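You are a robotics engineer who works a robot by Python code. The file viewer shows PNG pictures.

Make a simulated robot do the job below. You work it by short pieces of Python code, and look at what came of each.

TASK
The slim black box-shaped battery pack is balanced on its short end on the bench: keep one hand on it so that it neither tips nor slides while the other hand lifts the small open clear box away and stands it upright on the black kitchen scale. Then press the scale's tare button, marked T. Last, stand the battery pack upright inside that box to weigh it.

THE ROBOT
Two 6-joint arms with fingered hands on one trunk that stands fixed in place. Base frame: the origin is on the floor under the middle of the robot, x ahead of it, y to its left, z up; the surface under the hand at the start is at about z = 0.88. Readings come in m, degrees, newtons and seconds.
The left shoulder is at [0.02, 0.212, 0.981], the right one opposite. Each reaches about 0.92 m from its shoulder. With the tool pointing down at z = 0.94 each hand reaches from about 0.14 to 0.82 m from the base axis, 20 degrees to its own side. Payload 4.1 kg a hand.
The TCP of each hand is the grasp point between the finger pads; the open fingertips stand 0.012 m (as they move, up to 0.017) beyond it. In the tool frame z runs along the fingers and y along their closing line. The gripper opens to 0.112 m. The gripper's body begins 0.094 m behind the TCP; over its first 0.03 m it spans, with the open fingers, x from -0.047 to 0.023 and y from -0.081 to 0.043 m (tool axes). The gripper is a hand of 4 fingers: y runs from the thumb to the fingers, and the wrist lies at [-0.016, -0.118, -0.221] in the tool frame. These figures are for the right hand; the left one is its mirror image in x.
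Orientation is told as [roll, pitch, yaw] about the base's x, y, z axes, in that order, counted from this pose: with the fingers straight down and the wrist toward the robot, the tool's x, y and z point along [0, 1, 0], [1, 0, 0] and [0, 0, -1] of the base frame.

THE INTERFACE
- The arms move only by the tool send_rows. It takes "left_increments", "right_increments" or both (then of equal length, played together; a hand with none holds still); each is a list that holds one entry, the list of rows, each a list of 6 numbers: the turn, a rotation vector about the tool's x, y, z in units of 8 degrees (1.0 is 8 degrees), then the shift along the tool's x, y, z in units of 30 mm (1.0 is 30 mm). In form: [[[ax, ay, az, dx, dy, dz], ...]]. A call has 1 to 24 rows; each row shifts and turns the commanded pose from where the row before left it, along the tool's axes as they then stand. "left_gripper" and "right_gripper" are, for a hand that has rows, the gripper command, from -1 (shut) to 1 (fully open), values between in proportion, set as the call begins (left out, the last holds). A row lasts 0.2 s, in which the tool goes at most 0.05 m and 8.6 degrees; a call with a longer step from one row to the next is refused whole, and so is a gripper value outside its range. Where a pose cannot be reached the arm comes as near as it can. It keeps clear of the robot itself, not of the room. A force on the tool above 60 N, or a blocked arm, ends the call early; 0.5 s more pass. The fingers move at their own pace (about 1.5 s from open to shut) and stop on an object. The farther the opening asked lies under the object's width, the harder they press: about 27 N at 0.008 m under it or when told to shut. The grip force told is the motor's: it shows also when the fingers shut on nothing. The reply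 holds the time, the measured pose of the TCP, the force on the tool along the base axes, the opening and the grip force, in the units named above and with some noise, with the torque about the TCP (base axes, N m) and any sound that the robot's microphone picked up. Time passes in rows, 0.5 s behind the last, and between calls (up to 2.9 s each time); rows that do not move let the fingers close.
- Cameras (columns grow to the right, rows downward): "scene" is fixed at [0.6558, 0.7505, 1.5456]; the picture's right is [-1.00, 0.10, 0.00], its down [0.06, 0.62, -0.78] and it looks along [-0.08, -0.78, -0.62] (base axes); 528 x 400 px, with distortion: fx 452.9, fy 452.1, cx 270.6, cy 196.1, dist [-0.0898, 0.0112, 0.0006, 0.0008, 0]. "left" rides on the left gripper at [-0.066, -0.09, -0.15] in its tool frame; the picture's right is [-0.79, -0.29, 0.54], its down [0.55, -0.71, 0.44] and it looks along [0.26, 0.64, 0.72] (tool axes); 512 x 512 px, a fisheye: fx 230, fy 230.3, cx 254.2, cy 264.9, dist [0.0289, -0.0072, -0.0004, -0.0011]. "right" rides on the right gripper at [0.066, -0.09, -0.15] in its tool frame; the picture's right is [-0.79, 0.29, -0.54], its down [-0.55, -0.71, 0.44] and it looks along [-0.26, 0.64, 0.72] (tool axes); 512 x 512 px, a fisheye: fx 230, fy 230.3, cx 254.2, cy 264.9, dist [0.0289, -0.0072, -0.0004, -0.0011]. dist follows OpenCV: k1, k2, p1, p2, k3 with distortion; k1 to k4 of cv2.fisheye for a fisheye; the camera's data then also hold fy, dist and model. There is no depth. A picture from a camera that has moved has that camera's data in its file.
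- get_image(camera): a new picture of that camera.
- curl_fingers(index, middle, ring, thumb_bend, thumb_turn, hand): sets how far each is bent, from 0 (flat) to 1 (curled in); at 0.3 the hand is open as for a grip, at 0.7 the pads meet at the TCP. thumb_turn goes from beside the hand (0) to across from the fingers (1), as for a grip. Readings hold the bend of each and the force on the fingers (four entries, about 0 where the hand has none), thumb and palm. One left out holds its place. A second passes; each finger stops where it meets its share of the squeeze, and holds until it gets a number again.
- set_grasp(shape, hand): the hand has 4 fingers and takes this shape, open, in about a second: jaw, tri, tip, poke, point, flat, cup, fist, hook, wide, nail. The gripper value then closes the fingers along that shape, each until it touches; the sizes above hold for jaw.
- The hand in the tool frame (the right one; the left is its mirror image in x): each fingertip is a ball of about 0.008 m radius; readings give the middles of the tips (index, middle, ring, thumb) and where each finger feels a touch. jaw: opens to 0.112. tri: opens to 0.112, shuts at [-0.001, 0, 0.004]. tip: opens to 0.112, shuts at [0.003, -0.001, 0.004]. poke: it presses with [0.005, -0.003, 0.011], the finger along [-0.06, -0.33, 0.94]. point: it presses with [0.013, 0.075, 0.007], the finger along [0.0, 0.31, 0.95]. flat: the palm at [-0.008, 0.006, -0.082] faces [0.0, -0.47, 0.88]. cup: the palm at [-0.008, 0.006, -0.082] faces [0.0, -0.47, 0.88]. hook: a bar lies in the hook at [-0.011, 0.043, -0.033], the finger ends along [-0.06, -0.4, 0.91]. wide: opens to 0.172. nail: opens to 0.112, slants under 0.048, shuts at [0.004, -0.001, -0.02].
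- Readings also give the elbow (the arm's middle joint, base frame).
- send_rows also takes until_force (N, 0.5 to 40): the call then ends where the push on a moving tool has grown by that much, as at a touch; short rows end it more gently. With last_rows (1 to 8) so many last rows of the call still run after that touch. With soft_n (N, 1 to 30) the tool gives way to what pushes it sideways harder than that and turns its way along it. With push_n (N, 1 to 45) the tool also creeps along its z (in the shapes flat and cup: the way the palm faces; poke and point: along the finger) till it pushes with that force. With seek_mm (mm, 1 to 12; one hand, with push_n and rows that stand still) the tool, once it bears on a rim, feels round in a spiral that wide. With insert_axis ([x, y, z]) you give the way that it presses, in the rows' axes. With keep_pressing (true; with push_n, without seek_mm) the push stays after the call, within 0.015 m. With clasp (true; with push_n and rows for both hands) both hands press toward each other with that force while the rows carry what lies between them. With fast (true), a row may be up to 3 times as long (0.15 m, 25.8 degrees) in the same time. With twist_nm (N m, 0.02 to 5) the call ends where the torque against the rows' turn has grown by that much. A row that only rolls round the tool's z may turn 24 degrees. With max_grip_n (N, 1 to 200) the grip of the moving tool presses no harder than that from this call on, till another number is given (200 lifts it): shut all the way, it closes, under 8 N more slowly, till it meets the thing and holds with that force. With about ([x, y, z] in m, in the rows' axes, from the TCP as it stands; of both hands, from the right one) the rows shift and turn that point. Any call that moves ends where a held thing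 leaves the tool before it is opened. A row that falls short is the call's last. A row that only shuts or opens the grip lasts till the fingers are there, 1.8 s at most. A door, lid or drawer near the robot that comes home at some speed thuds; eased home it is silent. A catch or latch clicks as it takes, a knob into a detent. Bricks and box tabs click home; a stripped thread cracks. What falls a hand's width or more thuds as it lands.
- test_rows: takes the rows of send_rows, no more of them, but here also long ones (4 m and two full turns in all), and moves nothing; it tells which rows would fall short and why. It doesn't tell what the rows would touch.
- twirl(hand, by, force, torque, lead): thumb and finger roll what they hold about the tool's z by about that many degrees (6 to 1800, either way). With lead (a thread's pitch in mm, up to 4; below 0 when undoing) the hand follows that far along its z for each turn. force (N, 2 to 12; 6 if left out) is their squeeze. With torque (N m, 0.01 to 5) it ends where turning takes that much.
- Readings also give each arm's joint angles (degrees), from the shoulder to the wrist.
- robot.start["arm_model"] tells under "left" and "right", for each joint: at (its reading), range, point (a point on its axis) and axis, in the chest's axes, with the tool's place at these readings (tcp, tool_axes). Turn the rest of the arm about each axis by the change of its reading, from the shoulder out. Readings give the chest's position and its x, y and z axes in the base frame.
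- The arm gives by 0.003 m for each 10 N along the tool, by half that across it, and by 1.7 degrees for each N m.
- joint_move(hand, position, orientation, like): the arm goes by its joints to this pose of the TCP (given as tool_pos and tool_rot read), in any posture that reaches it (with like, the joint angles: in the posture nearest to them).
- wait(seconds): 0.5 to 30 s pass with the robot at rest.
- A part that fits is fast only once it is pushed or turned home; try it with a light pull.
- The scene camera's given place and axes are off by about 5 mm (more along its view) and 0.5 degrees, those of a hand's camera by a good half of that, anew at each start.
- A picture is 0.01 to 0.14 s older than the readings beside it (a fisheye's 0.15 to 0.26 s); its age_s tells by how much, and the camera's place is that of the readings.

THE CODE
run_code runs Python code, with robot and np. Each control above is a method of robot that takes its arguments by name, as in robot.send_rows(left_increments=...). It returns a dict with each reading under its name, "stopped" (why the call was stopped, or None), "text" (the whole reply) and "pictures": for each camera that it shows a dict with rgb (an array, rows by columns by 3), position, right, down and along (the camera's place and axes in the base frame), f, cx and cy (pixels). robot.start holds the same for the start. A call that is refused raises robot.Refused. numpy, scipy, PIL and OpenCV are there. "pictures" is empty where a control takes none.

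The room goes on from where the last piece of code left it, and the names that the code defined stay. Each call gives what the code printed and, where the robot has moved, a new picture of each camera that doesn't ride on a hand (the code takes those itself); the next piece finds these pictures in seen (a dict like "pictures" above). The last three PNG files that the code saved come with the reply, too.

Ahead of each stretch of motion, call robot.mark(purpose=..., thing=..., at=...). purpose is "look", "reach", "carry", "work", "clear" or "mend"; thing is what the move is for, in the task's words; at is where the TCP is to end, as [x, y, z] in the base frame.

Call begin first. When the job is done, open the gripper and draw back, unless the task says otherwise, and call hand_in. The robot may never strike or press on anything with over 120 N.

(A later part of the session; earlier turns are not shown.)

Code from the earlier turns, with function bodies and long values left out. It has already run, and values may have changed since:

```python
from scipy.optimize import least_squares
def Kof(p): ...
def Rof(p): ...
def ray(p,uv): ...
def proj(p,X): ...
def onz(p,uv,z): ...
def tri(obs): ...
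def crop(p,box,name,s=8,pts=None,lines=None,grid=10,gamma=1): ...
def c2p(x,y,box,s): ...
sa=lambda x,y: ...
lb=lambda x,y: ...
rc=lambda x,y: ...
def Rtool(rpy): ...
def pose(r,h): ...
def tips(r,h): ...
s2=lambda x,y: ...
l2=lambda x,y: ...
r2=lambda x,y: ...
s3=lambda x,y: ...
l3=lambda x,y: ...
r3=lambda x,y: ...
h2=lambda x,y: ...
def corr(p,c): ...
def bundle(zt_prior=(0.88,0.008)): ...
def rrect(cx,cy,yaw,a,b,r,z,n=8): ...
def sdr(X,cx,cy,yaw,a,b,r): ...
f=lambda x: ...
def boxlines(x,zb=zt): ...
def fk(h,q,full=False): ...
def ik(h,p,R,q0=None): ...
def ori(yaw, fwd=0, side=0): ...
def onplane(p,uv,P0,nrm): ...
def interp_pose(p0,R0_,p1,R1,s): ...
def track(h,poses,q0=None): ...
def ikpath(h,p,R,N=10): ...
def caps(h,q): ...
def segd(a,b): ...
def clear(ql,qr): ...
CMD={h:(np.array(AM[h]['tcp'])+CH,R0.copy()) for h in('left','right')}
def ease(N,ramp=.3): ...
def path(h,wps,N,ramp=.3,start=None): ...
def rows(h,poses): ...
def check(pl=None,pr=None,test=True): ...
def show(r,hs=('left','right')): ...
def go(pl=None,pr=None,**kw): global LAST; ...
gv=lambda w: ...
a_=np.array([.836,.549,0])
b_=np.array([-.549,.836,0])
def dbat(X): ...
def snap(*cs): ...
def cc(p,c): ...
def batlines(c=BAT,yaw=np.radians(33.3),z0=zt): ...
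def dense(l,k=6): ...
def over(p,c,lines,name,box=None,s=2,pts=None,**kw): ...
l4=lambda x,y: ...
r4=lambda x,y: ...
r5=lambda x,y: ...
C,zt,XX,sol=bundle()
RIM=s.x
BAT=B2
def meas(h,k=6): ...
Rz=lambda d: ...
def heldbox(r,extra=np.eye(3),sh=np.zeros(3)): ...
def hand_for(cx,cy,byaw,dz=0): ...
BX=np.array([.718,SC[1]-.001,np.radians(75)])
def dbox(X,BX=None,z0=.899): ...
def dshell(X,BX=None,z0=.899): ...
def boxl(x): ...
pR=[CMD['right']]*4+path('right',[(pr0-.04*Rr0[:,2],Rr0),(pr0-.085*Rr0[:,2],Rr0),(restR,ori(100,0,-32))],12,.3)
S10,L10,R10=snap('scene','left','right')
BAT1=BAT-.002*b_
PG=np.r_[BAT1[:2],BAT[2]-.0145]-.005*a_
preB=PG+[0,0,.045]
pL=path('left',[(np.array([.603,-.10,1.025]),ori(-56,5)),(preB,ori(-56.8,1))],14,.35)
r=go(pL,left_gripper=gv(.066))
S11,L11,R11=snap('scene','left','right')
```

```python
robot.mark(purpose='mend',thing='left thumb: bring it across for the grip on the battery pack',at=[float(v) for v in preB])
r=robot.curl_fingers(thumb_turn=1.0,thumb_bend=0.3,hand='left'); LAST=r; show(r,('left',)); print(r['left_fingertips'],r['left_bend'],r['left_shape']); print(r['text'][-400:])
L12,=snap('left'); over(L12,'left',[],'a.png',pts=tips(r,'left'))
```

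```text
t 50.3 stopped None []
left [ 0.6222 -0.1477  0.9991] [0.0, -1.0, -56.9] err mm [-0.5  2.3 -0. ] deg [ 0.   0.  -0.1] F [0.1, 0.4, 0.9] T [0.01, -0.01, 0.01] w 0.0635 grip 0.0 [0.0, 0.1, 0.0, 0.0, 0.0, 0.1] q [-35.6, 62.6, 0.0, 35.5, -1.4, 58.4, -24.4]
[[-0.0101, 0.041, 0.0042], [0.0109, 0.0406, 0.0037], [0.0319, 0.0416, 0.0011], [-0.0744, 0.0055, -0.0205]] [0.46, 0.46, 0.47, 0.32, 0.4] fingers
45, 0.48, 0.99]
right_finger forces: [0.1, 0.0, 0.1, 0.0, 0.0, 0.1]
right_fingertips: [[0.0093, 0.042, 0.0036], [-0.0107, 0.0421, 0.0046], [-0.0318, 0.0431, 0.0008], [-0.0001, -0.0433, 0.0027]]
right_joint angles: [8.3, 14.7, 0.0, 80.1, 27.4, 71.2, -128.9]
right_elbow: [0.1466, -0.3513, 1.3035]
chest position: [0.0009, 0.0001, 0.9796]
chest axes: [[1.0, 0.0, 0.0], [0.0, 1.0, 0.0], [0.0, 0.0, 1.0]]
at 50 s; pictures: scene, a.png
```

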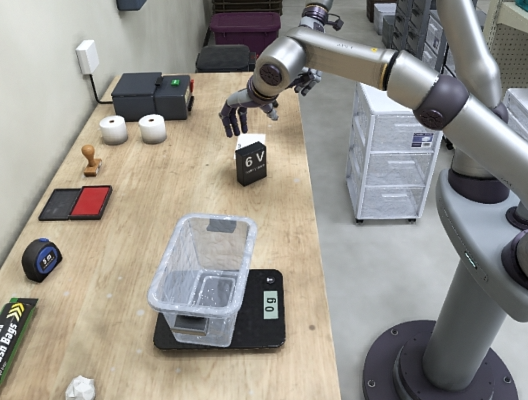

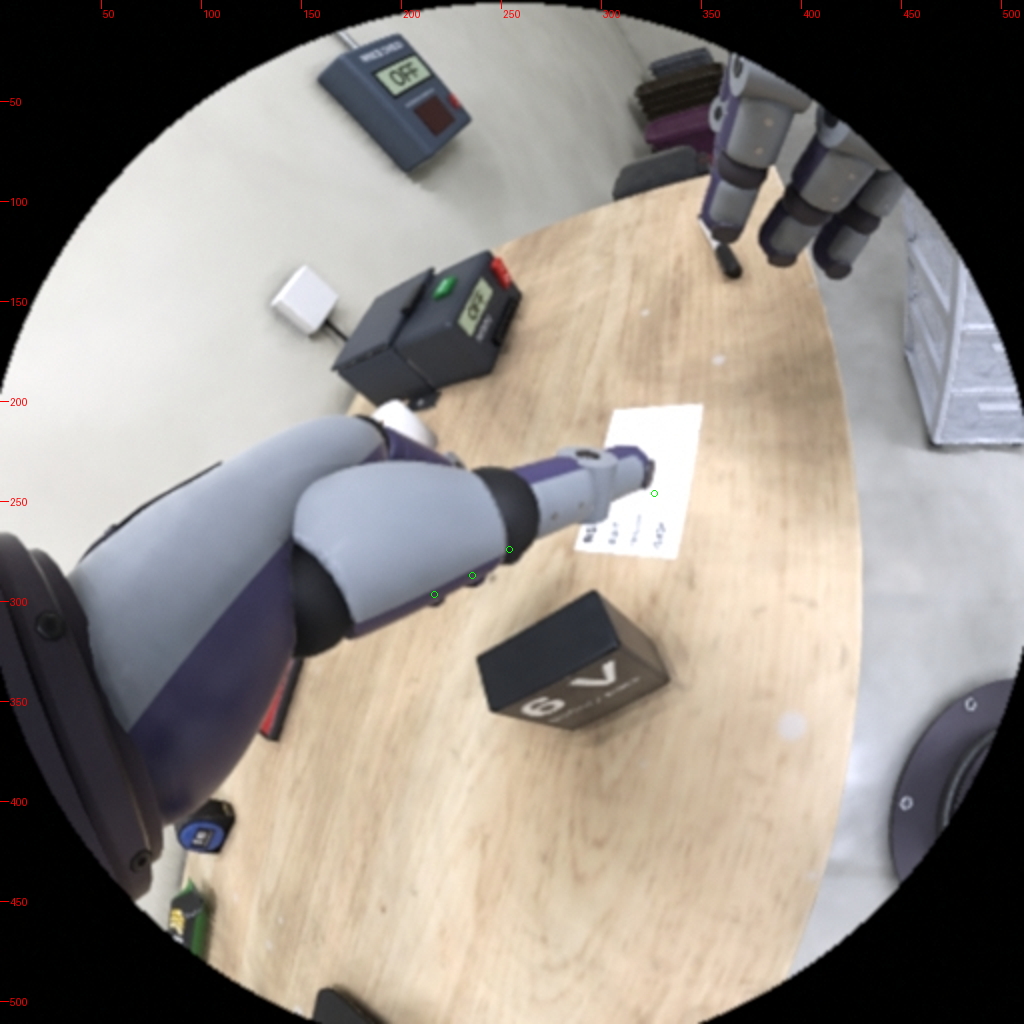

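```python
r=robot.wait(seconds=1.5); LAST=r; show(r,('left',)); print(r['left_fingertips'],r['left_bend'],r['left_shape'])
L12,=snap('left'); over(L12,'left',batlines(BAT1),'a.png',(200,230,380,410),6,pts=tips(r,'left'))
```

```text
t 51.8 stopped None []
left [ 0.6222 -0.1477  0.9991] [0.0, -1.0, -56.9] err mm [-0.5  2.3 -0. ] deg [ 0.   0.  -0.1] F [0.3, -0.1, -1.0] T [0.02, 0.02, -0.01] w 0.0963 grip 0.1 [0.0, 0.0, 0.0, 0.0, 0.1, 0.0] q [-35.6, 62.6, 0.0, 35.5, -1.4, 58.4, -24.4]
[[-0.0101, 0.041, 0.0042], [0.0109, 0.0406, 0.0037], [0.0319, 0.0416, 0.0011], [-0.0392, -0.0665, -0.0029]] [0.46, 0.46, 0.47, 0.33, 0.75] fingers
at 52 s; pictures: scene, a.png
```

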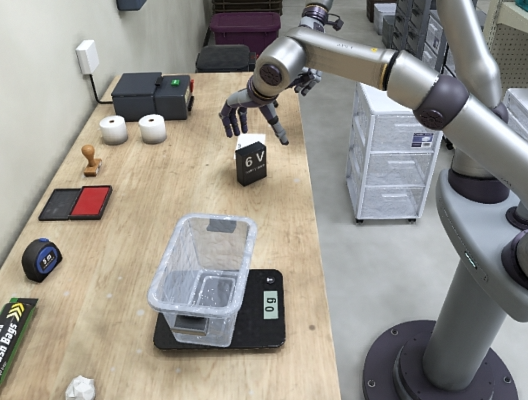

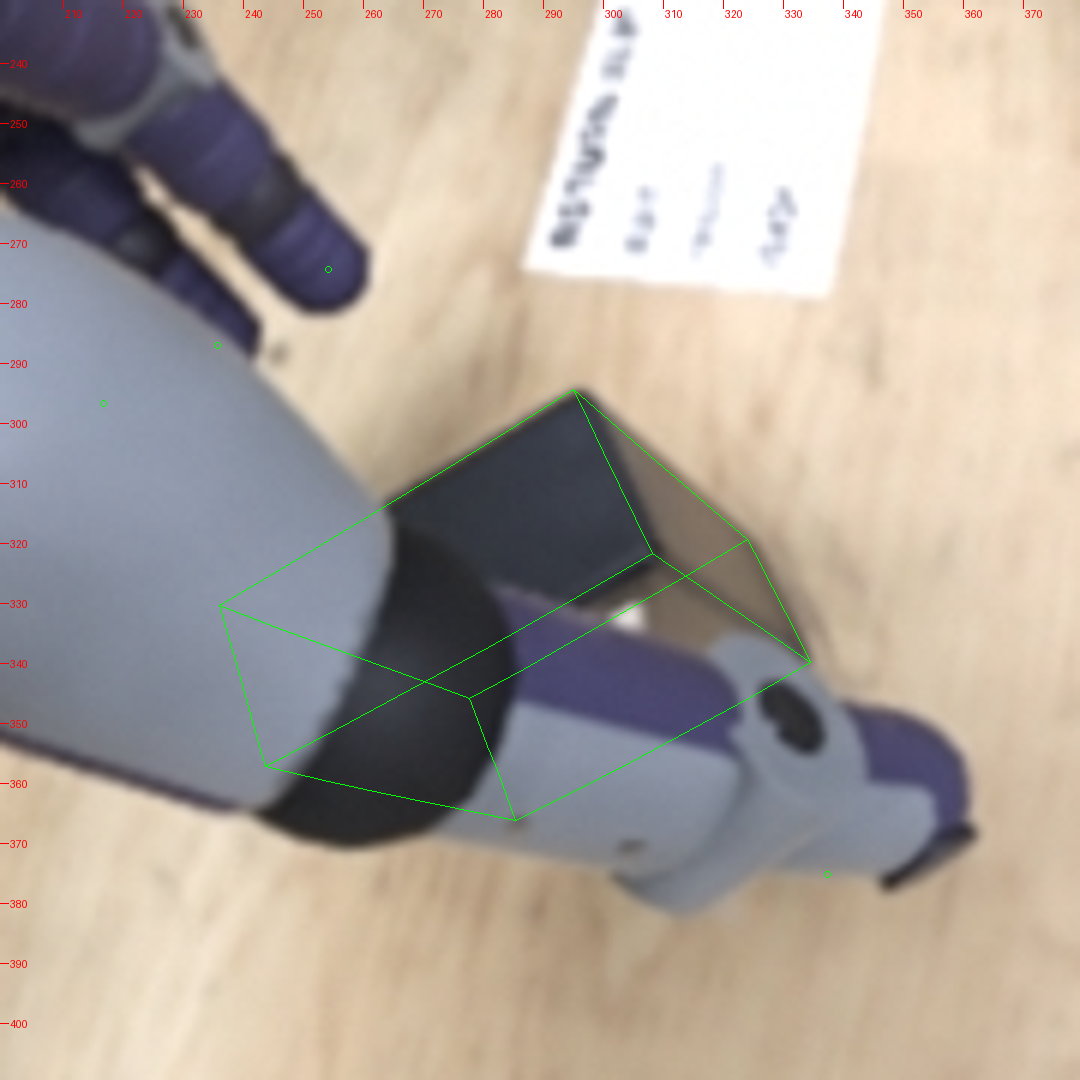

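```python
r=robot.wait(seconds=1.5); LAST=r; print(r['left_fingertips'],r['left_bend'],r['left_shape'])
if r['left_bend'][4]>.9:
    r=go([CMD['left']],left_gripper=gv(.066)); print(r['left_fingertips'],r['left_bend'],r['left_shape'])
L12,=snap('left'); over(L12,'left',batlines(BAT1),'a.png',(200,230,380,410),6,pts=tips(r,'left'))
```

```text
[[-0.0101, 0.041, 0.0042], [0.0109, 0.0406, 0.0037], [0.0319, 0.0416, 0.0011], [0.0007, -0.0632, 0.0018]] [0.46, 0.46, 0.47, 0.34, 0.98] fingers
t 53.9 stopped None []
left [ 0.6222 -0.1477  0.9991] [0.0, -1.0, -56.9] err mm [-0.5  2.3 -0. ] deg [ 0.   0.  -0.1] F [0.6, -1.4, 0.6] T [-0.04, 0.02, -0.01] w 0.0693 grip 0.0 [0.0, 0.1, 0.0, 0.0, 0.0, 0.0] q [-35.6, 62.6, 0.0, 35.5, -1.4, 58.4, -24.4]
right [ 0.4979 -0.2996  1.0601] [-32.2, 0.2, 100.3] err mm [-2.1  0.4  0.1] deg [-0.2 -0.2  0.3] F [0.5, 0.1, 0.0] T [0.0, -0.04, 0.02] w 0.0667 grip 0.1 [0.1, 0.1, 0.0, 0.1, 0.0, 0.1] q [8.3, 14.7, 0.0, 80.1, 27.4, 71.2, -128.9]
[[-0.0097, 0.0399, 0.0043], [0.0109, 0.0406, 0.0037], [0.0319, 0.0416, 0.0011], [-0.0005, -0.0459, 0.0028]] [0.46, 0.46, 0.47, 0.44, 0.99] jaw
at 54 s; pictures: scene, a.png
```

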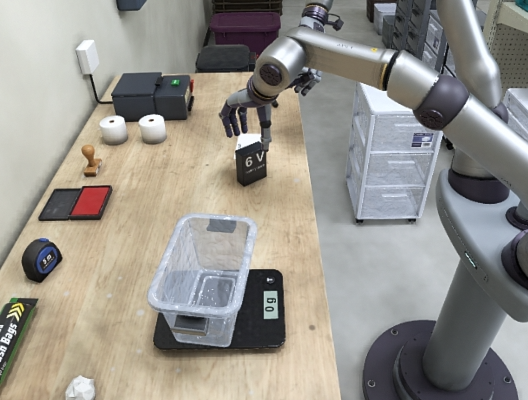

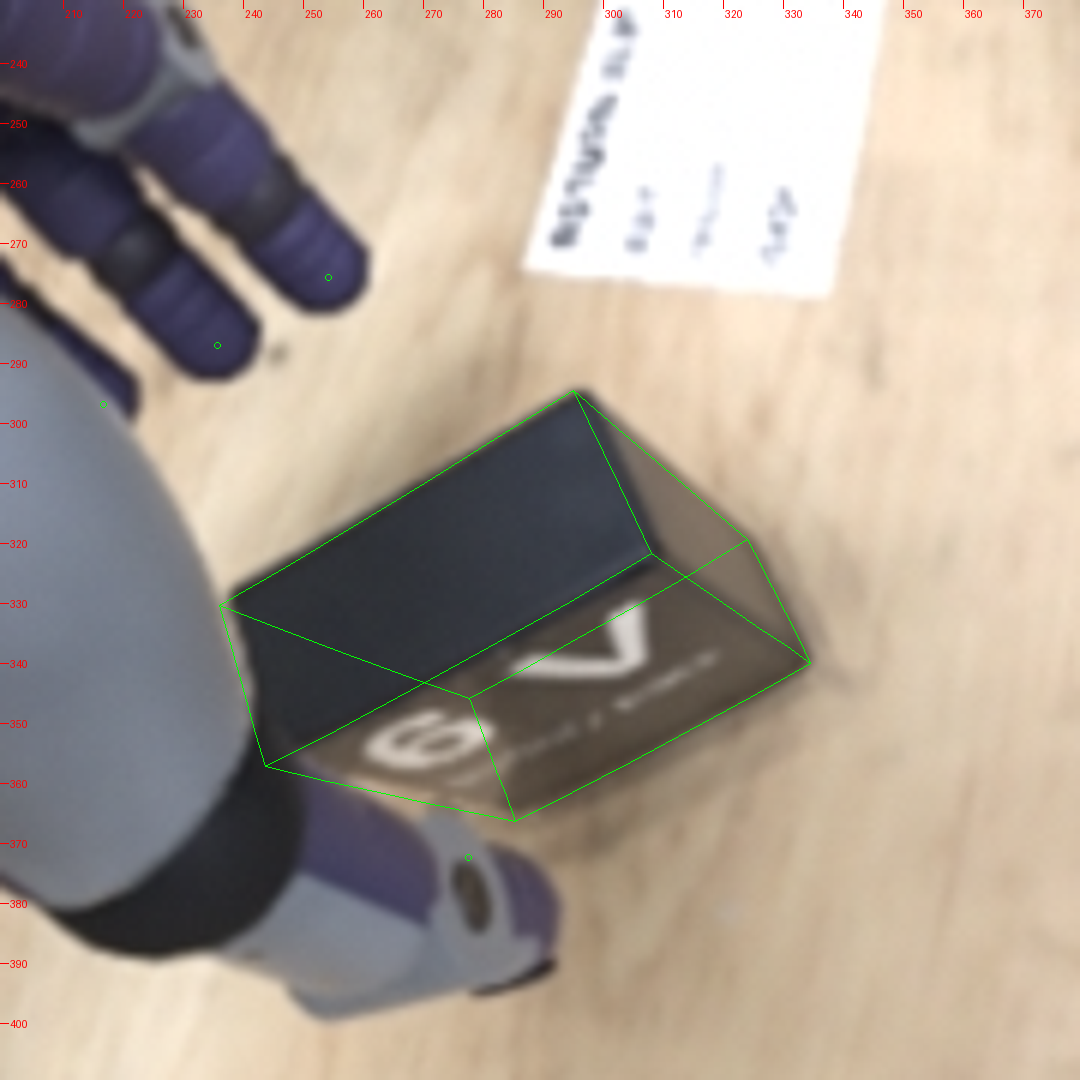

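```python
q_=cc(L11,'left')
cs=np.array([onz(q_,c2p(*xy,(200,230),6),BAT[2]-.0005) for xy in[(225,597),(578,385),(660,560),(270,762)]])
BAT1=np.r_[cs.mean(0)[:2],BAT[2]]; d=cs[0]+cs[3]-cs[1]-cs[2]; byaw=np.degrees(np.arctan2(d[1],d[0])); print(cs.round(4),BAT1,byaw)
byaw=.7*byaw+.3*33.2
RGb=ori(byaw-90)
PG=np.r_[BAT1[:2],BAT[2]-.0145]-.004*RGb[:,0]+.0015*RGb[:,1]
pL=path('left',[(PG-[-.0003,.0015,0],RGb)],7,.4)
robot.mark(purpose='reach',thing='battery pack',at=[float(v) for v in PG])
r=go(pL); print(r['left_fingertips'], RGb.T@(BAT1-pose(r,'left')[0]))
if not r['stopped'] and r['left_bend'][4]>.9:
    r=go([CMD['left']],left_gripper=-1,max_grip_n=18); print(r['left_fingertips'])
S13,L13,R13=snap('scene','left','right')
over(L13,'left',batlines(BAT1,np.radians(byaw)),'a.png',(170,210,380,410),5); over(R13,'right',batlines(BAT1,np.radians(byaw)),'b.png',(195,260,295,340),10,gamma=.7); over(S13,'scene',[],'c.png',(200,80,320,200),8,pts=tips(r,'left'))
```

```text
[[ 0.6642 -0.1425  0.9681]
 [ 0.6067 -0.1795  0.9681]
 [ 0.59   -0.1534  0.9681]
 [ 0.6481 -0.1173  0.9681]] [ 0.62725133 -0.14818501  0.96861693] 32.28294969300054
t 55.6 stopped None []
left [ 0.6249 -0.1514  0.9543] [0.1, 0.0, -57.4] err mm [-0.1  1.7  0.2] deg [ 0.1 -0.1  0. ] F [-0.5, -0.6, -0.5] T [0.05, 0.01, 0.0] w 0.0653 grip 0.1 [0.1, 0.1, 0.1, 0.0, 0.0, 0.0] q [-34.7, 64.1, 0.0, 40.7, -1.5, 52.8, -25.6]
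right [ 0.4979 -0.2996  1.0601] [-32.2, 0.2, 100.3] err mm [-2.1  0.4  0.1] deg [-0.2 -0.2  0.3] F [0.3, -1.2, 0.2] T [-0.05, -0.01, 0.02] w 0.0667 grip 0.0 [0.0, 0.0, 0.1, 0.1, 0.0, 0.0] q [8.3, 14.7, 0.0, 80.1, 27.4, 71.2, -128.9]
[[-0.0097, 0.0399, 0.0043], [0.0109, 0.0406, 0.0037], [0.0319, 0.0416, 0.0011], [-0.0004, -0.0421, 0.0031]] [ 0.00371197 -0.00144437 -0.01431693]
t 57.8 stopped None ['left_touch: [[-0.0076, 0.0142, 0.0041], [0.0105, 0.013, 0.0032], [0.0299, 0.0116, 0.0006], [-0.0007, -0.0189, 0.003]]']
left [ 0.6249 -0.1515  0.9541] [0.1, 0.0, -57.4] err mm [-0.1  1.6 -0. ] deg [ 0.1 -0.1  0. ] F [0.0, 0.4, 0.0] T [0.0, -0.03, 0.02] w 0.0273 grip 17.7 [8.7, 4.9, 2.3, 0.0, 16.0, 0.1] q [-34.7, 64.1, 0.0, 40.8, -1.5, 52.7, -25.6]
right [ 0.4979 -0.2996  1.0601] [-32.2, 0.2, 100.3] err mm [-2.1  0.4  0.1] deg [-0.2 -0.2  0.3] F [0.1, 0.2, 0.9] T [0.0, -0.02, 0.0] w 0.0667 grip 0.1 [0.1, 0.0, 0.0, 0.1, 0.0, 0.0] q [8.3, 14.7, 0.0, 80.1, 27.4, 71.2, -128.9]
[[-0.008, 0.0194, 0.0039], [0.0105, 0.0193, 0.0039], [0.0301, 0.0178, 0.0008], [-0.0008, -0.024, 0.0033]]
at 58 s; pictures: scene, a.png, b.png, c.png
```

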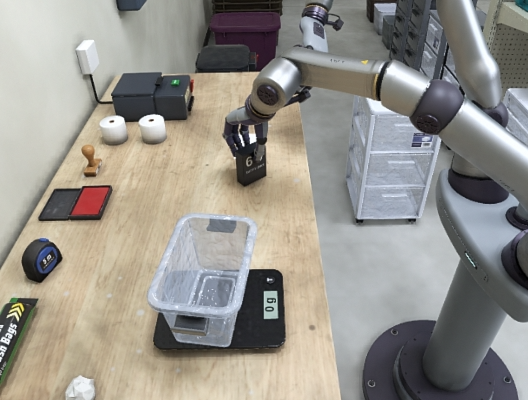

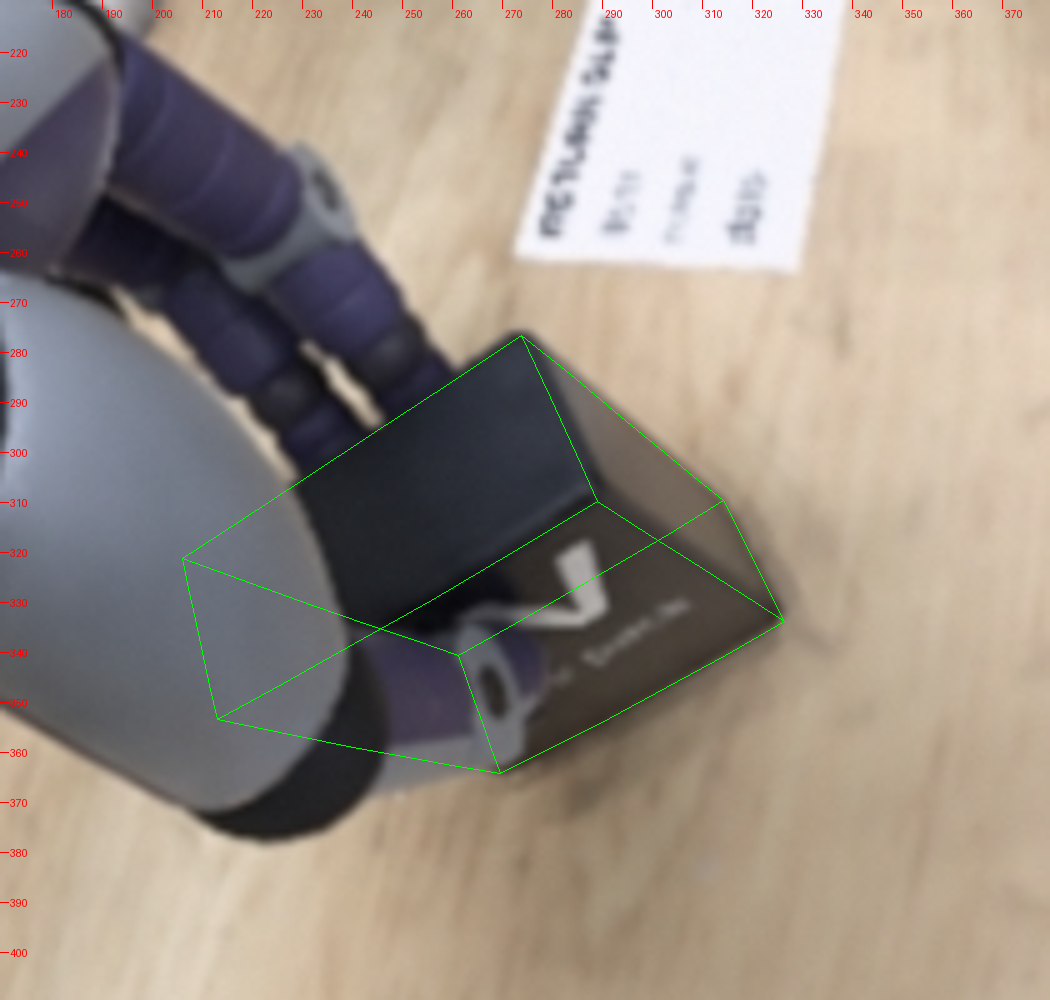

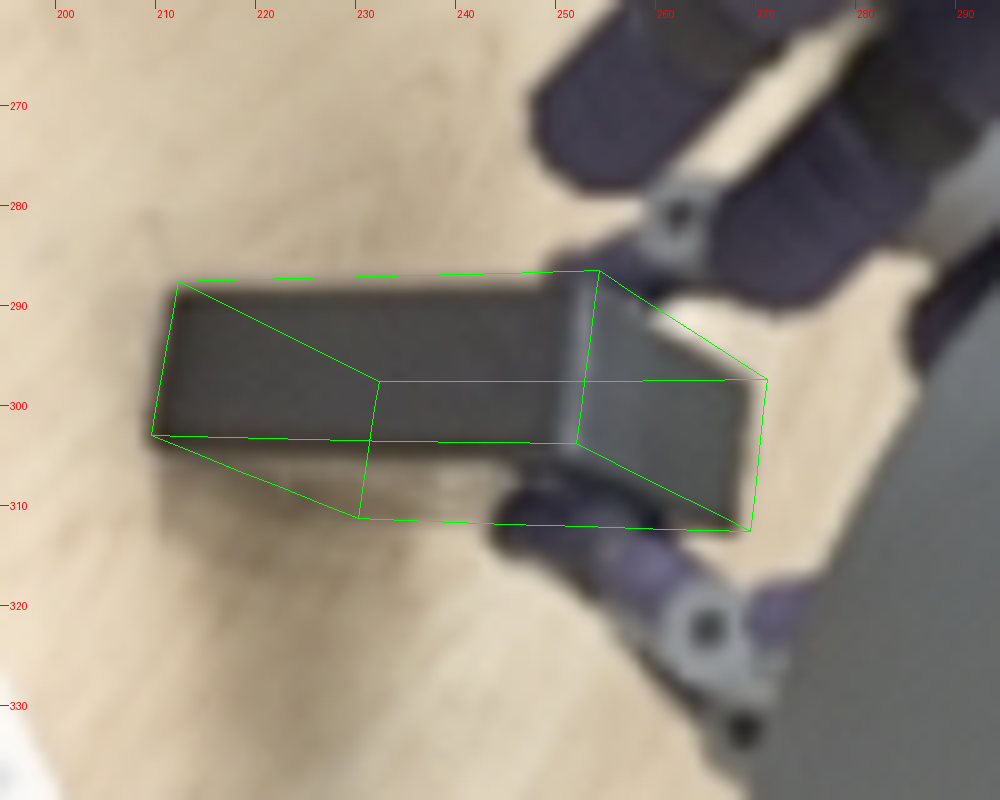

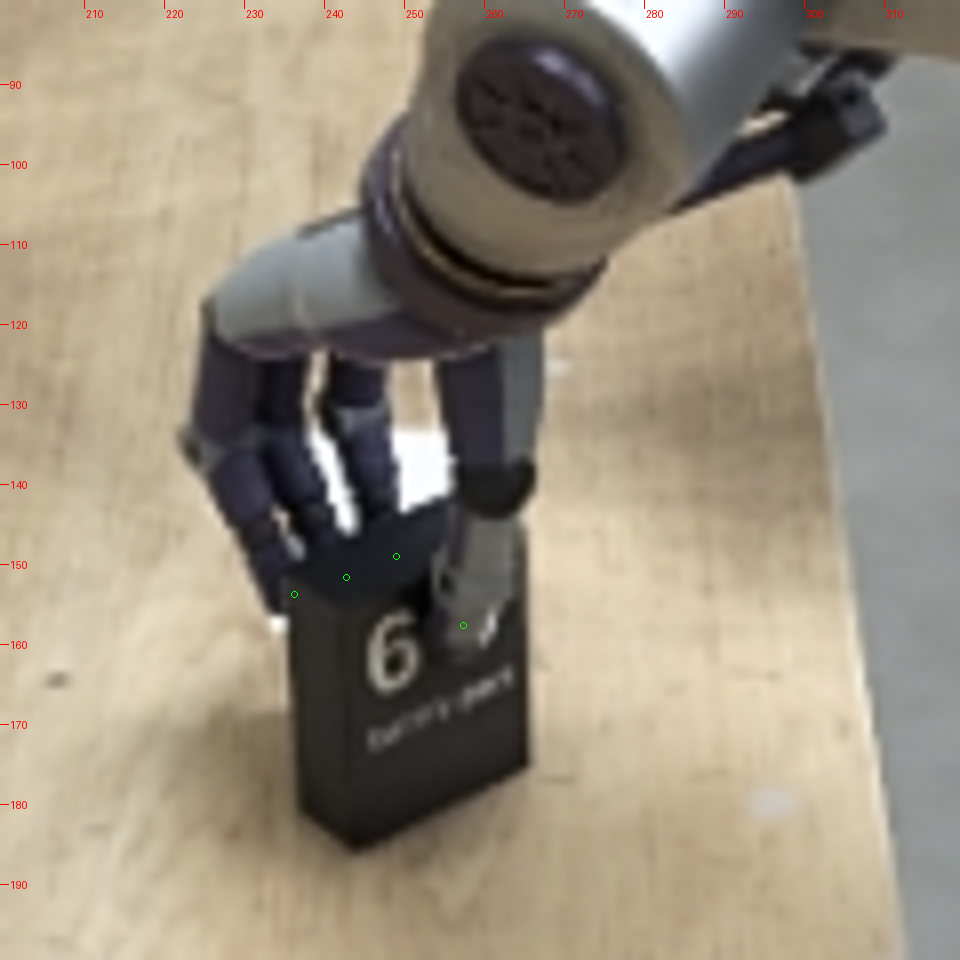

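```python
pg,Rg=pose(r,'left'); q_=cc(R13,'right')
for nm,xy,xx in [('idx pip',(708,628),-.018),('mid pip',(746,727),.003),('thumb ip',(680,213),-.009),('idx tip',(535,520),-.008)]:
    print(nm,(Rg.T@(onplane(q_,c2p(*xy,(195,260),10),pg+Rg[:,0]*xx,Rg[:,0])-pg)).round(4))
Sc=cc(S13,'scene')
s7=lambda x,y:c2p(x,y,(130,190),5)
l7=lambda x,y:c2p(x,y,(140,170),4)
rim3=[(Sc,s7(*p)) for p in[(345,122),(450,131),(570,145),(620,185),(600,290),(560,450),(520,575),(455,607),(320,592),(170,572),(110,520),(160,385),(230,225),(280,145)]]
s=least_squares(lambda x:[sdr(onz(p,uv,1.0209),*x,*RIM[3:6]) for p,uv in rim3],BX); print(s.x,np.degrees(s.x[2]),np.std(s.fun)); BX2=s.x
over(S13,'scene',boxl(np.r_[BX2,RIM[3:6],1.0209]),'a.png',(130,190,300,360),6)
over(L10,'left',boxl(np.r_[BX2,RIM[3:6],1.0209]),'b.png',(70,320,290,510),5)
```

```text
idx pip [-0.018   0.0397 -0.0367]
mid pip [ 0.003   0.0528 -0.0353]
thumb ip [-0.009  -0.0331 -0.0183]
idx tip [-0.008   0.0211  0.0031]
[0.71909924 0.24165093 1.32560604] 75.9516315691446 0.0009119092768205652
at 58 s; pictures: a.png, b.png
```

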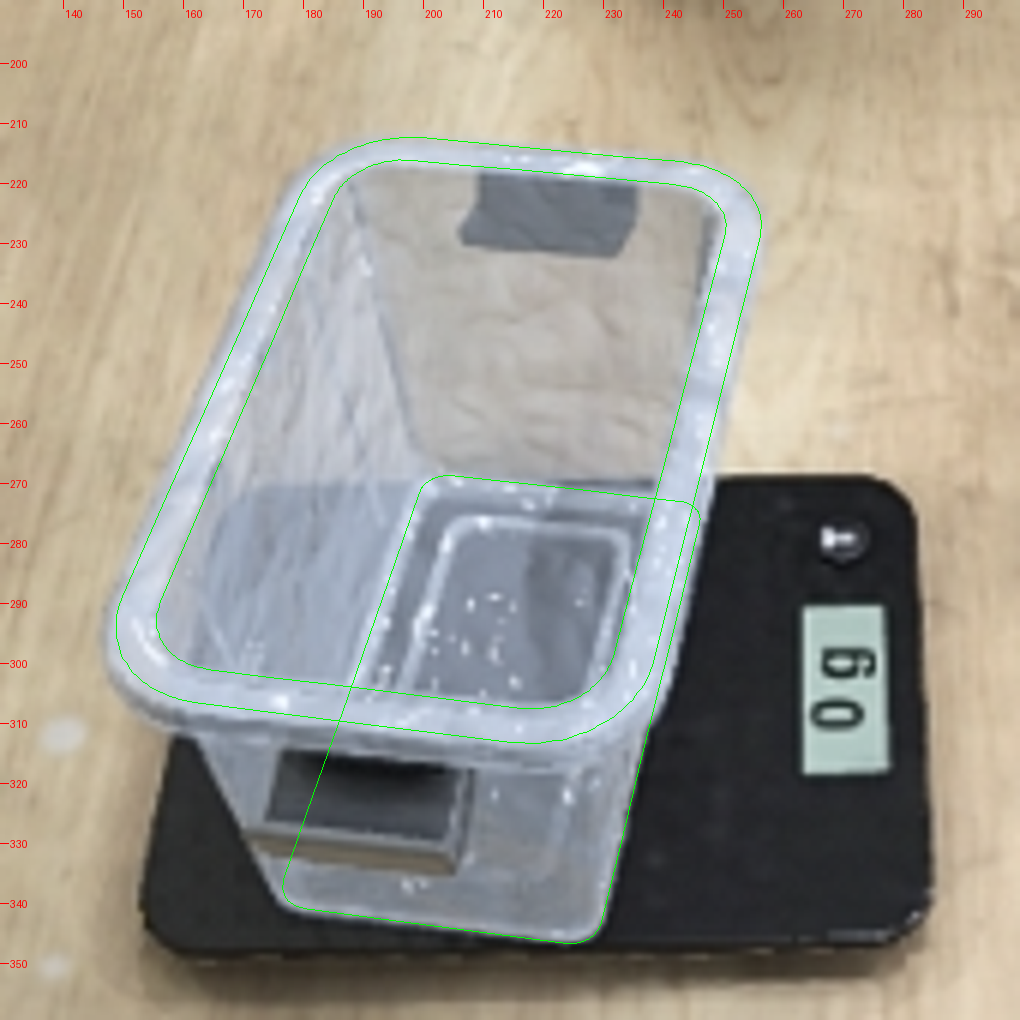

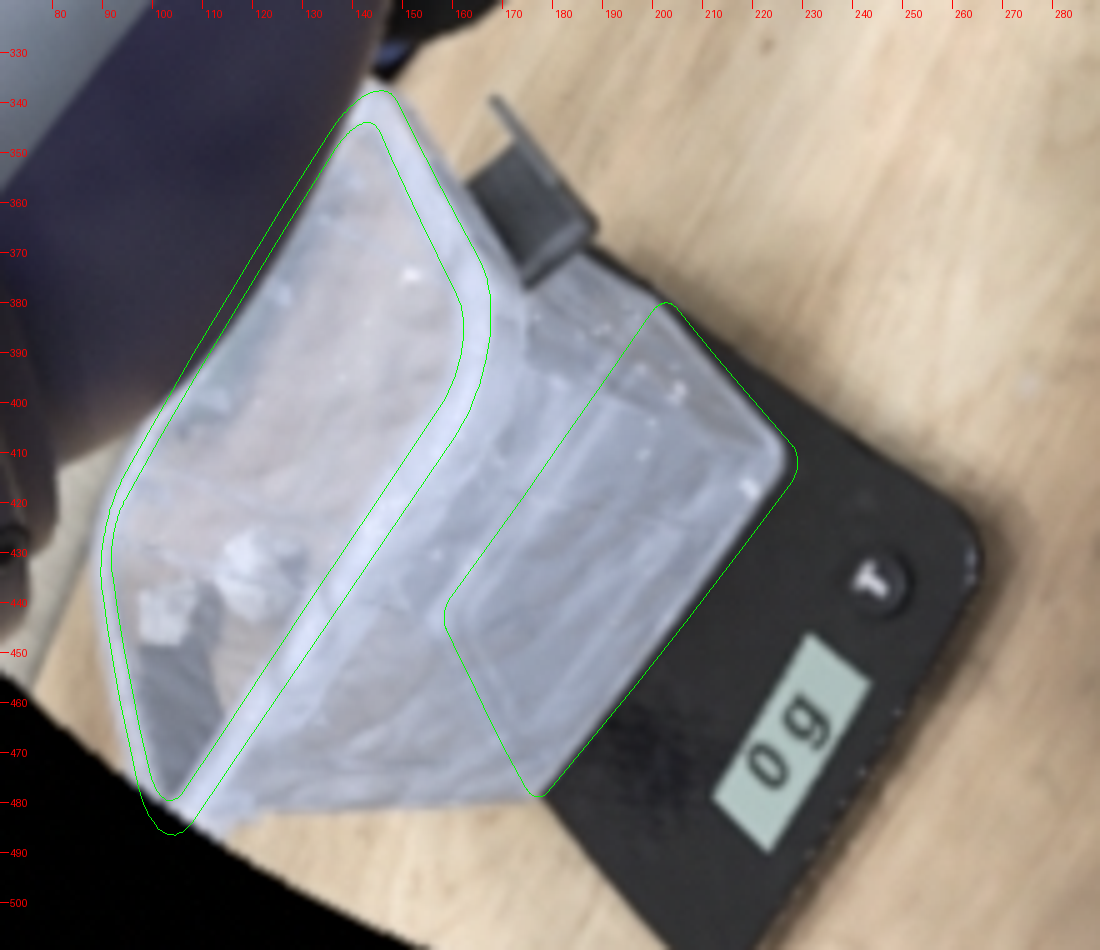

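```python
BX=np.array([.7195,.2417,BX2[2]])
BATT=Rg.T@(np.r_[BAT1[:2],zt]-pg)+[0,-.0007,0]; print(BATT)
batpts=np.array([BATT+[x,y,-h] for x in(-.034,0,.034) for y in(-.0145,.0145) for h in(0,.03,.06,.0875)])
hand=np.array([[-.011,.040,-.037],[.011,.053,-.035],[.034,.043,-.038],[0,-.036,-.018],[0,-.035,-.052],[0,-.04,-.08],[.011,.045,-.065]])
fdir=np.array([np.sin(BX[2]),-np.cos(BX[2]),0]); udir=np.array([np.cos(BX[2]),np.sin(BX[2]),0])
psi=np.degrees(BX[2])-90+22
PIN=np.r_[BX[:2],.903+BATT[2]]-.0065*fdir-.003*udir; RIN=ori(psi); print(PIN,psi)
pc,Rc_=CMD['left']
hover=np.r_[PIN[:2],1.108]-.011*RIN[:,1]
pL=path('left',[(pc+[-.002,.002,.022],Rc_),(np.array([.605,-.085,1.04]),ori(-45,3)),(np.array([.615,.05,1.115]),ori(-18,8)),(np.array([.675,.19,1.122]),ori(2,9)),(hover,ori(psi,8))],24,.22)
check(pL)
print([round(min(dshell(p+R@v) for v in batpts),3) for p,R in pL])
print([round((p+R@BATT)[2],3) for p,R in pL])
pD=path('left',[(np.r_[PIN[:2],1.06]-.001*RIN[:,1],ori(psi,1)),(PIN+[0,0,.04],RIN),(PIN+[0,0,.012],RIN)],12,.3,start=pL[-1])
print([(round(min(dshell(p+R@v) for v in batpts),3),round(min(dshell(p+R@v) for v in hand)-.0095,3)) for p,R in pD+[(PIN,RIN)]])
print([(q.round(0)[3],round(e,4)) for q,e in track('left',pD,[-10,40,0,50,-30,50,20])])
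```

```text
[ 0.00363916 -0.0022259   0.07319313]
[0.71246618 0.24036754 0.97619313] 7.951631569144595
left max turn 4.5 shift 0.026 ikerr 0.0000 dq 9 minelbow 37 [-15.  36.   0.  61. -43.  48.  34.]
clear (np.float64(0.099), 'cam', 'ring')
every row is in reach
left fingertips at the last pose, as now bent (base frame): [[0.723, 0.234, 1.107], [0.72, 0.252, 1.107], [0.716, 0.271, 1.11], [0.679, 0.235, 1.102]]
[np.float64(0.265), np.float64(0.263), np.float64(0.26), np.float64(0.251), np.float64(0.235), np.float64(0.215), np.float64(0.196), np.float64(0.178), np.float64(0.158), np.float64(0.139), np.float64(0.118), np.float64(0.098), np.float64(0.079), np.float64(0.059), np.float64(0.039), np.float64(0.026), np.float64(0.024), np.float64(0.025), np.float64(0.025), np.float64(0.026), np.float64(0.026), np.float64(0.024), np.float64(0.023), np.float64(0.023)]
[np.float64(0.885), np.float64(0.895), np.float64(0.909), np.float64(0.925), np.float64(0.941), np.float64(0.956), np.float64(0.97), np.float64(0.984), np.float64(0.999), np.float64(1.014), np.float64(1.026), np.float64(1.036), np.float64(1.041), np.float64(1.044), np.float64(1.045), np.float64(1.047), np.float64(1.048), np.float64(1.049), np.float64(1.049), np.float64(1.049), np.float64(1.045), np.float64(1.04), np.float64(1.036), np.float64(1.035)]
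[(np.float64(0.022), np.float64(0.087)), (np.float64(0.021), np.float64(0.081)), (np.float64(0.021), np.float64(0.071)), (np.float64(0.02), np.float64(0.061)), (np.float64(0.018), np.float64(0.049)), (np.float64(0.017), np.float64(0.038)), (np.float64(0.015), np.float64(0.026)), (np.float64(0.014), np.float64(0.016)), (np.float64(0.012), np.float64(0.009)), (np.float64(0.011), np.float64(0.008)), (np.float64(0.01), np.float64(0.007)), (np.float64(0.01), np.float64(0.007)), (np.float64(0.008), np.float64(0.006))]
[(np.float64(60.0), np.float64(0.0)), (np.float64(57.0), np.float64(0.0)), (np.float64(53.0), np.float64(0.0)), (np.float64(50.0), np.float64(0.0)), (np.float64(51.0), np.float64(0.0)), (np.float64(53.0), np.float64(0.0)), (np.float64(55.0), np.float64(0.0)), (np.float64(58.0), np.float64(0.0)), (np.float64(61.0), np.float64(0.0)), (np.float64(64.0), np.float64(0.0)), (np.float64(65.0), np.float64(0.0)), (np.float64(66.0), np.float64(0.0))]
at 58 s; pictures: scene
```

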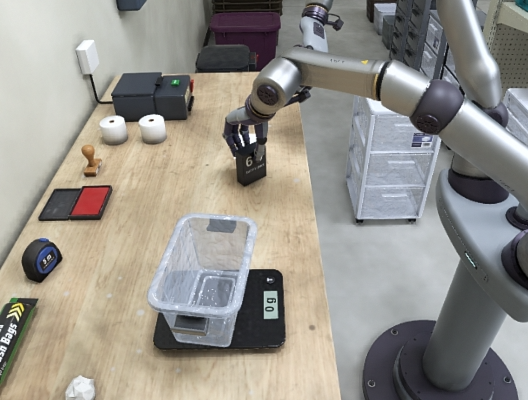

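```python
hover=np.r_[PIN[:2],1.106]-.006*RIN[:,1]
pL=path('left',[(pc+[-.002,.002,.022],Rc_),(np.array([.605,-.085,1.04]),ori(-45,2)),(np.array([.615,.05,1.113]),ori(-18,4)),(np.array([.675,.19,1.118]),ori(2,5)),(hover,ori(psi,4))],24,.22)
check(pL); dm=min(dshell(p+R@v) for v in batpts for p,R in pL); print(dm); assert dm>.018
robot.mark(purpose='carry',thing='battery pack into the clear box on the scale',at=[float(v) for v in PIN])
r=go(pL); print(r['left_fingertips'])
def heldbat(r):
    p,R=pose(r,'left'); A=np.array([BATT+[x,y,0] for x,y in[(.034,.0145),(-.034,.0145),(-.034,-.0145),(.034,-.0145),(.034,.0145)]]); B=A-[0,0,.0875]
    return [p+l@R.T for l in [A,B]+[np.array([A[i],B[i]]) for i in range(4)]]
S14,L14=snap('scene','left')
bl=boxl(np.r_[BX,RIM[3:6],1.0209])
over(L14,'left',heldbat(r)+bl,'a.png',(150,200,420,460),4); over(S14,'scene',heldbat(r)+bl,'b.png',(120,120,330,360),4)
```

```text
left max turn 4.5 shift 0.026 ikerr 0.0000 dq 8 minelbow 37 [-15.  42.   0.  47. -36.  58.  26.]
clear (np.float64(0.099), 'cam', 'ring')
every row is in reach
left fingertips at the last pose, as now bent (base frame): [[0.727, 0.234, 1.104], [0.725, 0.253, 1.104], [0.721, 0.272, 1.107], [0.684, 0.235, 1.102]]
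0.020858542332872432
t 63.1 stopped None ['left_touch: [[-0.0074, 0.0146, 0.0039], [0.0113, 0.0131, 0.0037], [0.0294, 0.0127, 0.0003], [0.0001, -0.0196, 0.0032]]']
left [0.7063 0.2409 1.1068] [-0.1, -4.1, 7.6] err mm [-0.2  1.4  0.8] deg [-0.1 -0.1 -0.4] F [-0.9, 0.5, -1.8] T [-0.01, -0.01, 0.03] w 0.0259 grip 18.7 [8.7, 5.6, 2.7, 0.1, 17.2, 0.0] q [-14.6, 42.3, 0.0, 47.2, -36.0, 57.4, 25.4]
right [ 0.498  -0.2996  1.0601] [-32.2, 0.2, 100.3] err mm [-2.   0.4  0.1] deg [-0.2 -0.2  0.3] F [-0.3, -0.1, 0.0] T [-0.02, -0.02, 0.01] w 0.0667 grip 0.0 [0.1, 0.0, 0.0, 0.1, 0.1, 0.0] q [8.3, 14.7, 0.0, 80.1, 27.4, 71.2, -128.9]
[[-0.008, 0.0194, 0.0039], [0.0114, 0.0185, 0.0043], [0.0301, 0.0182, -0.0005], [0.0001, -0.0237, 0.0031]]
at 63 s; pictures: scene, a.png, b.png
```

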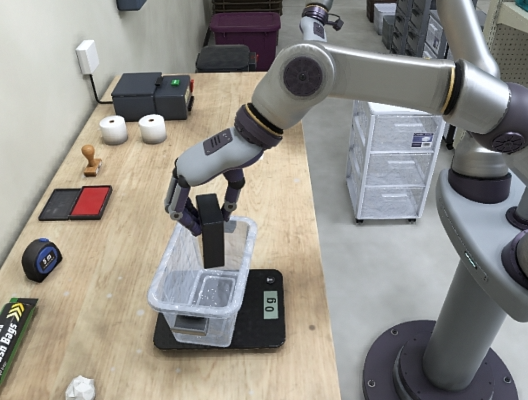

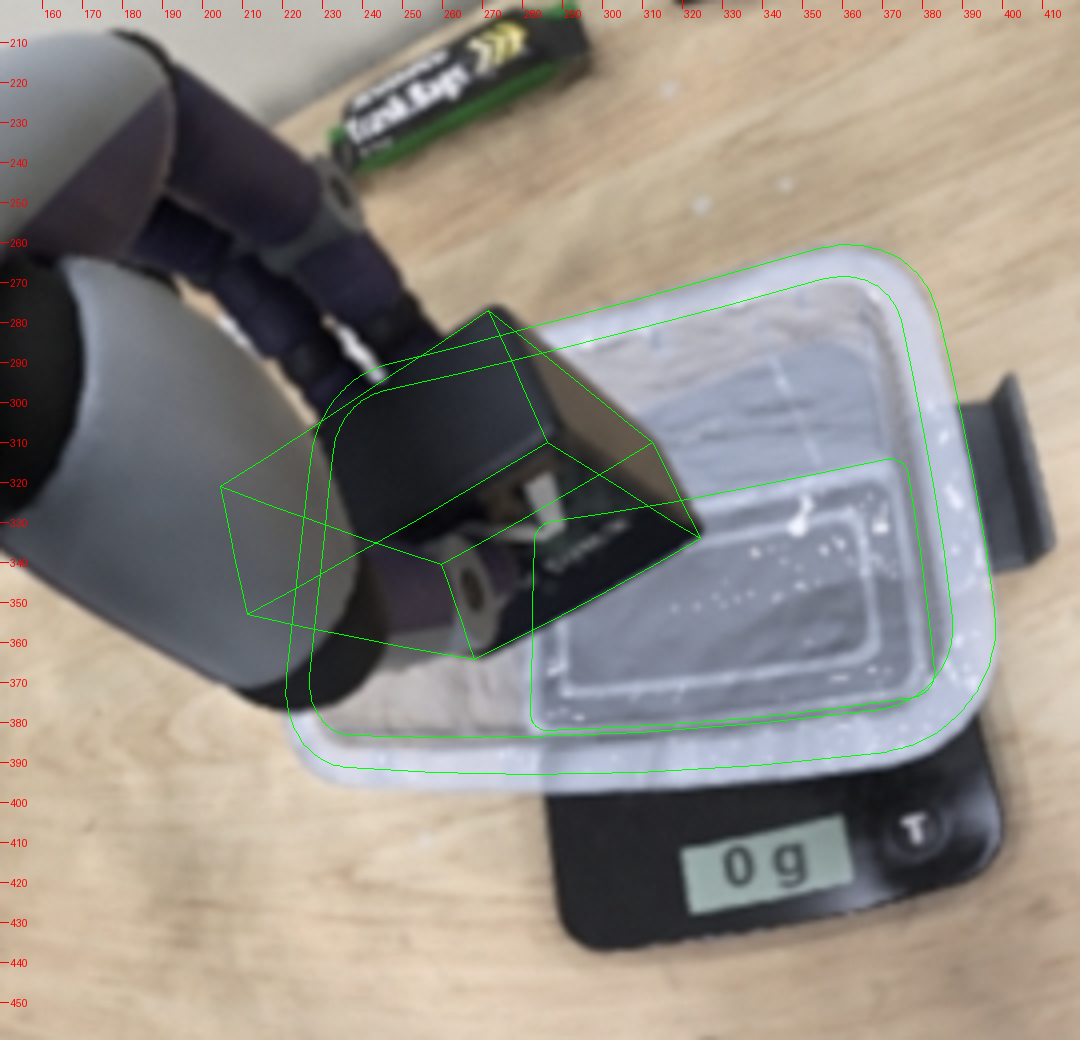

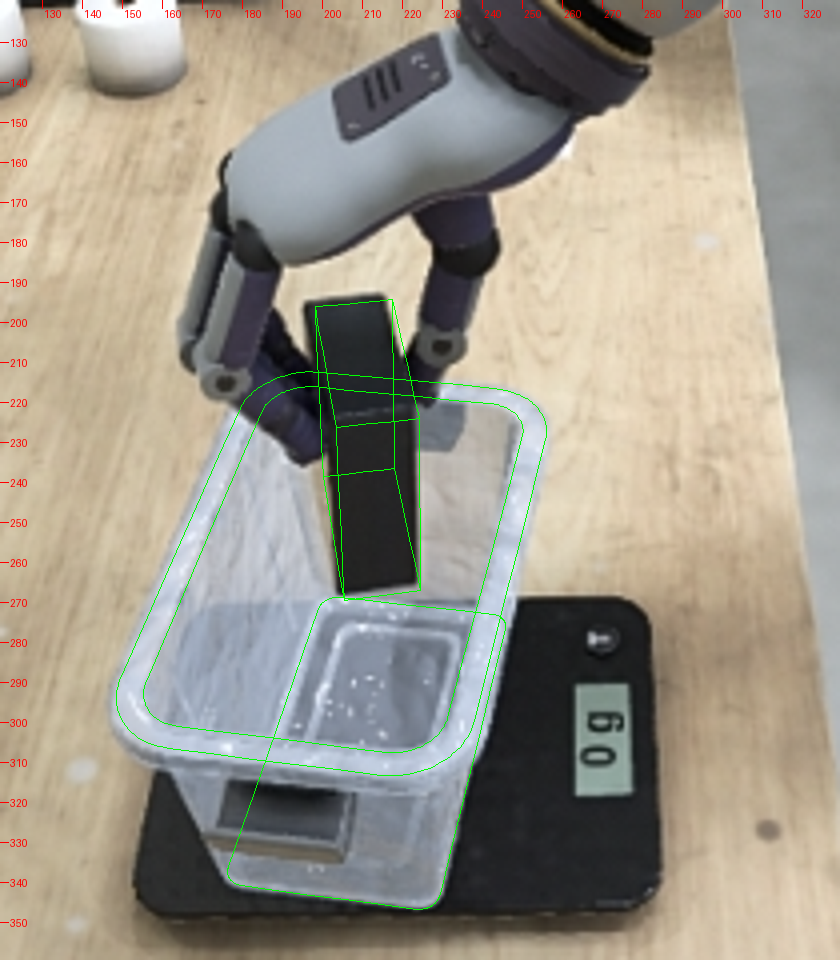

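```python
BX[:2]-=.002*fdir[:2]; PIN=PIN-.002*fdir
pD=path('left',[(np.r_[PIN[:2],1.06],ori(psi,.5)),(PIN+[0,0,.03],RIN)],8,.35)
robot.mark(purpose='carry',thing='battery pack into the clear box on the scale',at=[float(v) for v in PIN])
r=go(pD)
S15,L15=snap('scene','left')
bl=boxl(np.r_[BX,RIM[3:6],1.0209])
over(L15,'left',heldbat(r)+bl,'a.png',(130,180,420,460),4); over(S15,'scene',heldbat(r),'b.png',(130,170,300,360),6)
```

```text
t 65.1 stopped None ['left_touch: [[-0.0077, 0.0144, 0.0043], [0.0112, 0.0133, 0.004], [0.0302, 0.0128, 0.0002], [0.0001, -0.0189, 0.003]]']
left [0.7105 0.2409 1.006 ] [-0.1, -0.3, 8.1] err mm [-0.   0.  -0.2] deg [-0.1 -0.3  0.1] F [0.3, -0.5, -1.7] T [0.0, -0.01, 0.0] w 0.0265 grip 17.9 [8.8, 6.0, 2.5, 0.1, 17.3, 0.0] q [-10.5, 43.1, 0.0, 63.3, -40.1, 45.0, 33.6]
right [ 0.4979 -0.2996  1.0601] [-32.2, 0.2, 100.3] err mm [-2.1  0.4  0.1] deg [-0.2 -0.2  0.3] F [0.4, -0.7, 0.0] T [-0.01, -0.02, 0.0] w 0.0667 grip 0.1 [0.0, 0.0, 0.0, 0.0, 0.0, 0.0] q [8.3, 14.7, 0.0, 80.1, 27.4, 71.2, -128.9]
at 65 s; pictures: scene, a.png, b.png
```

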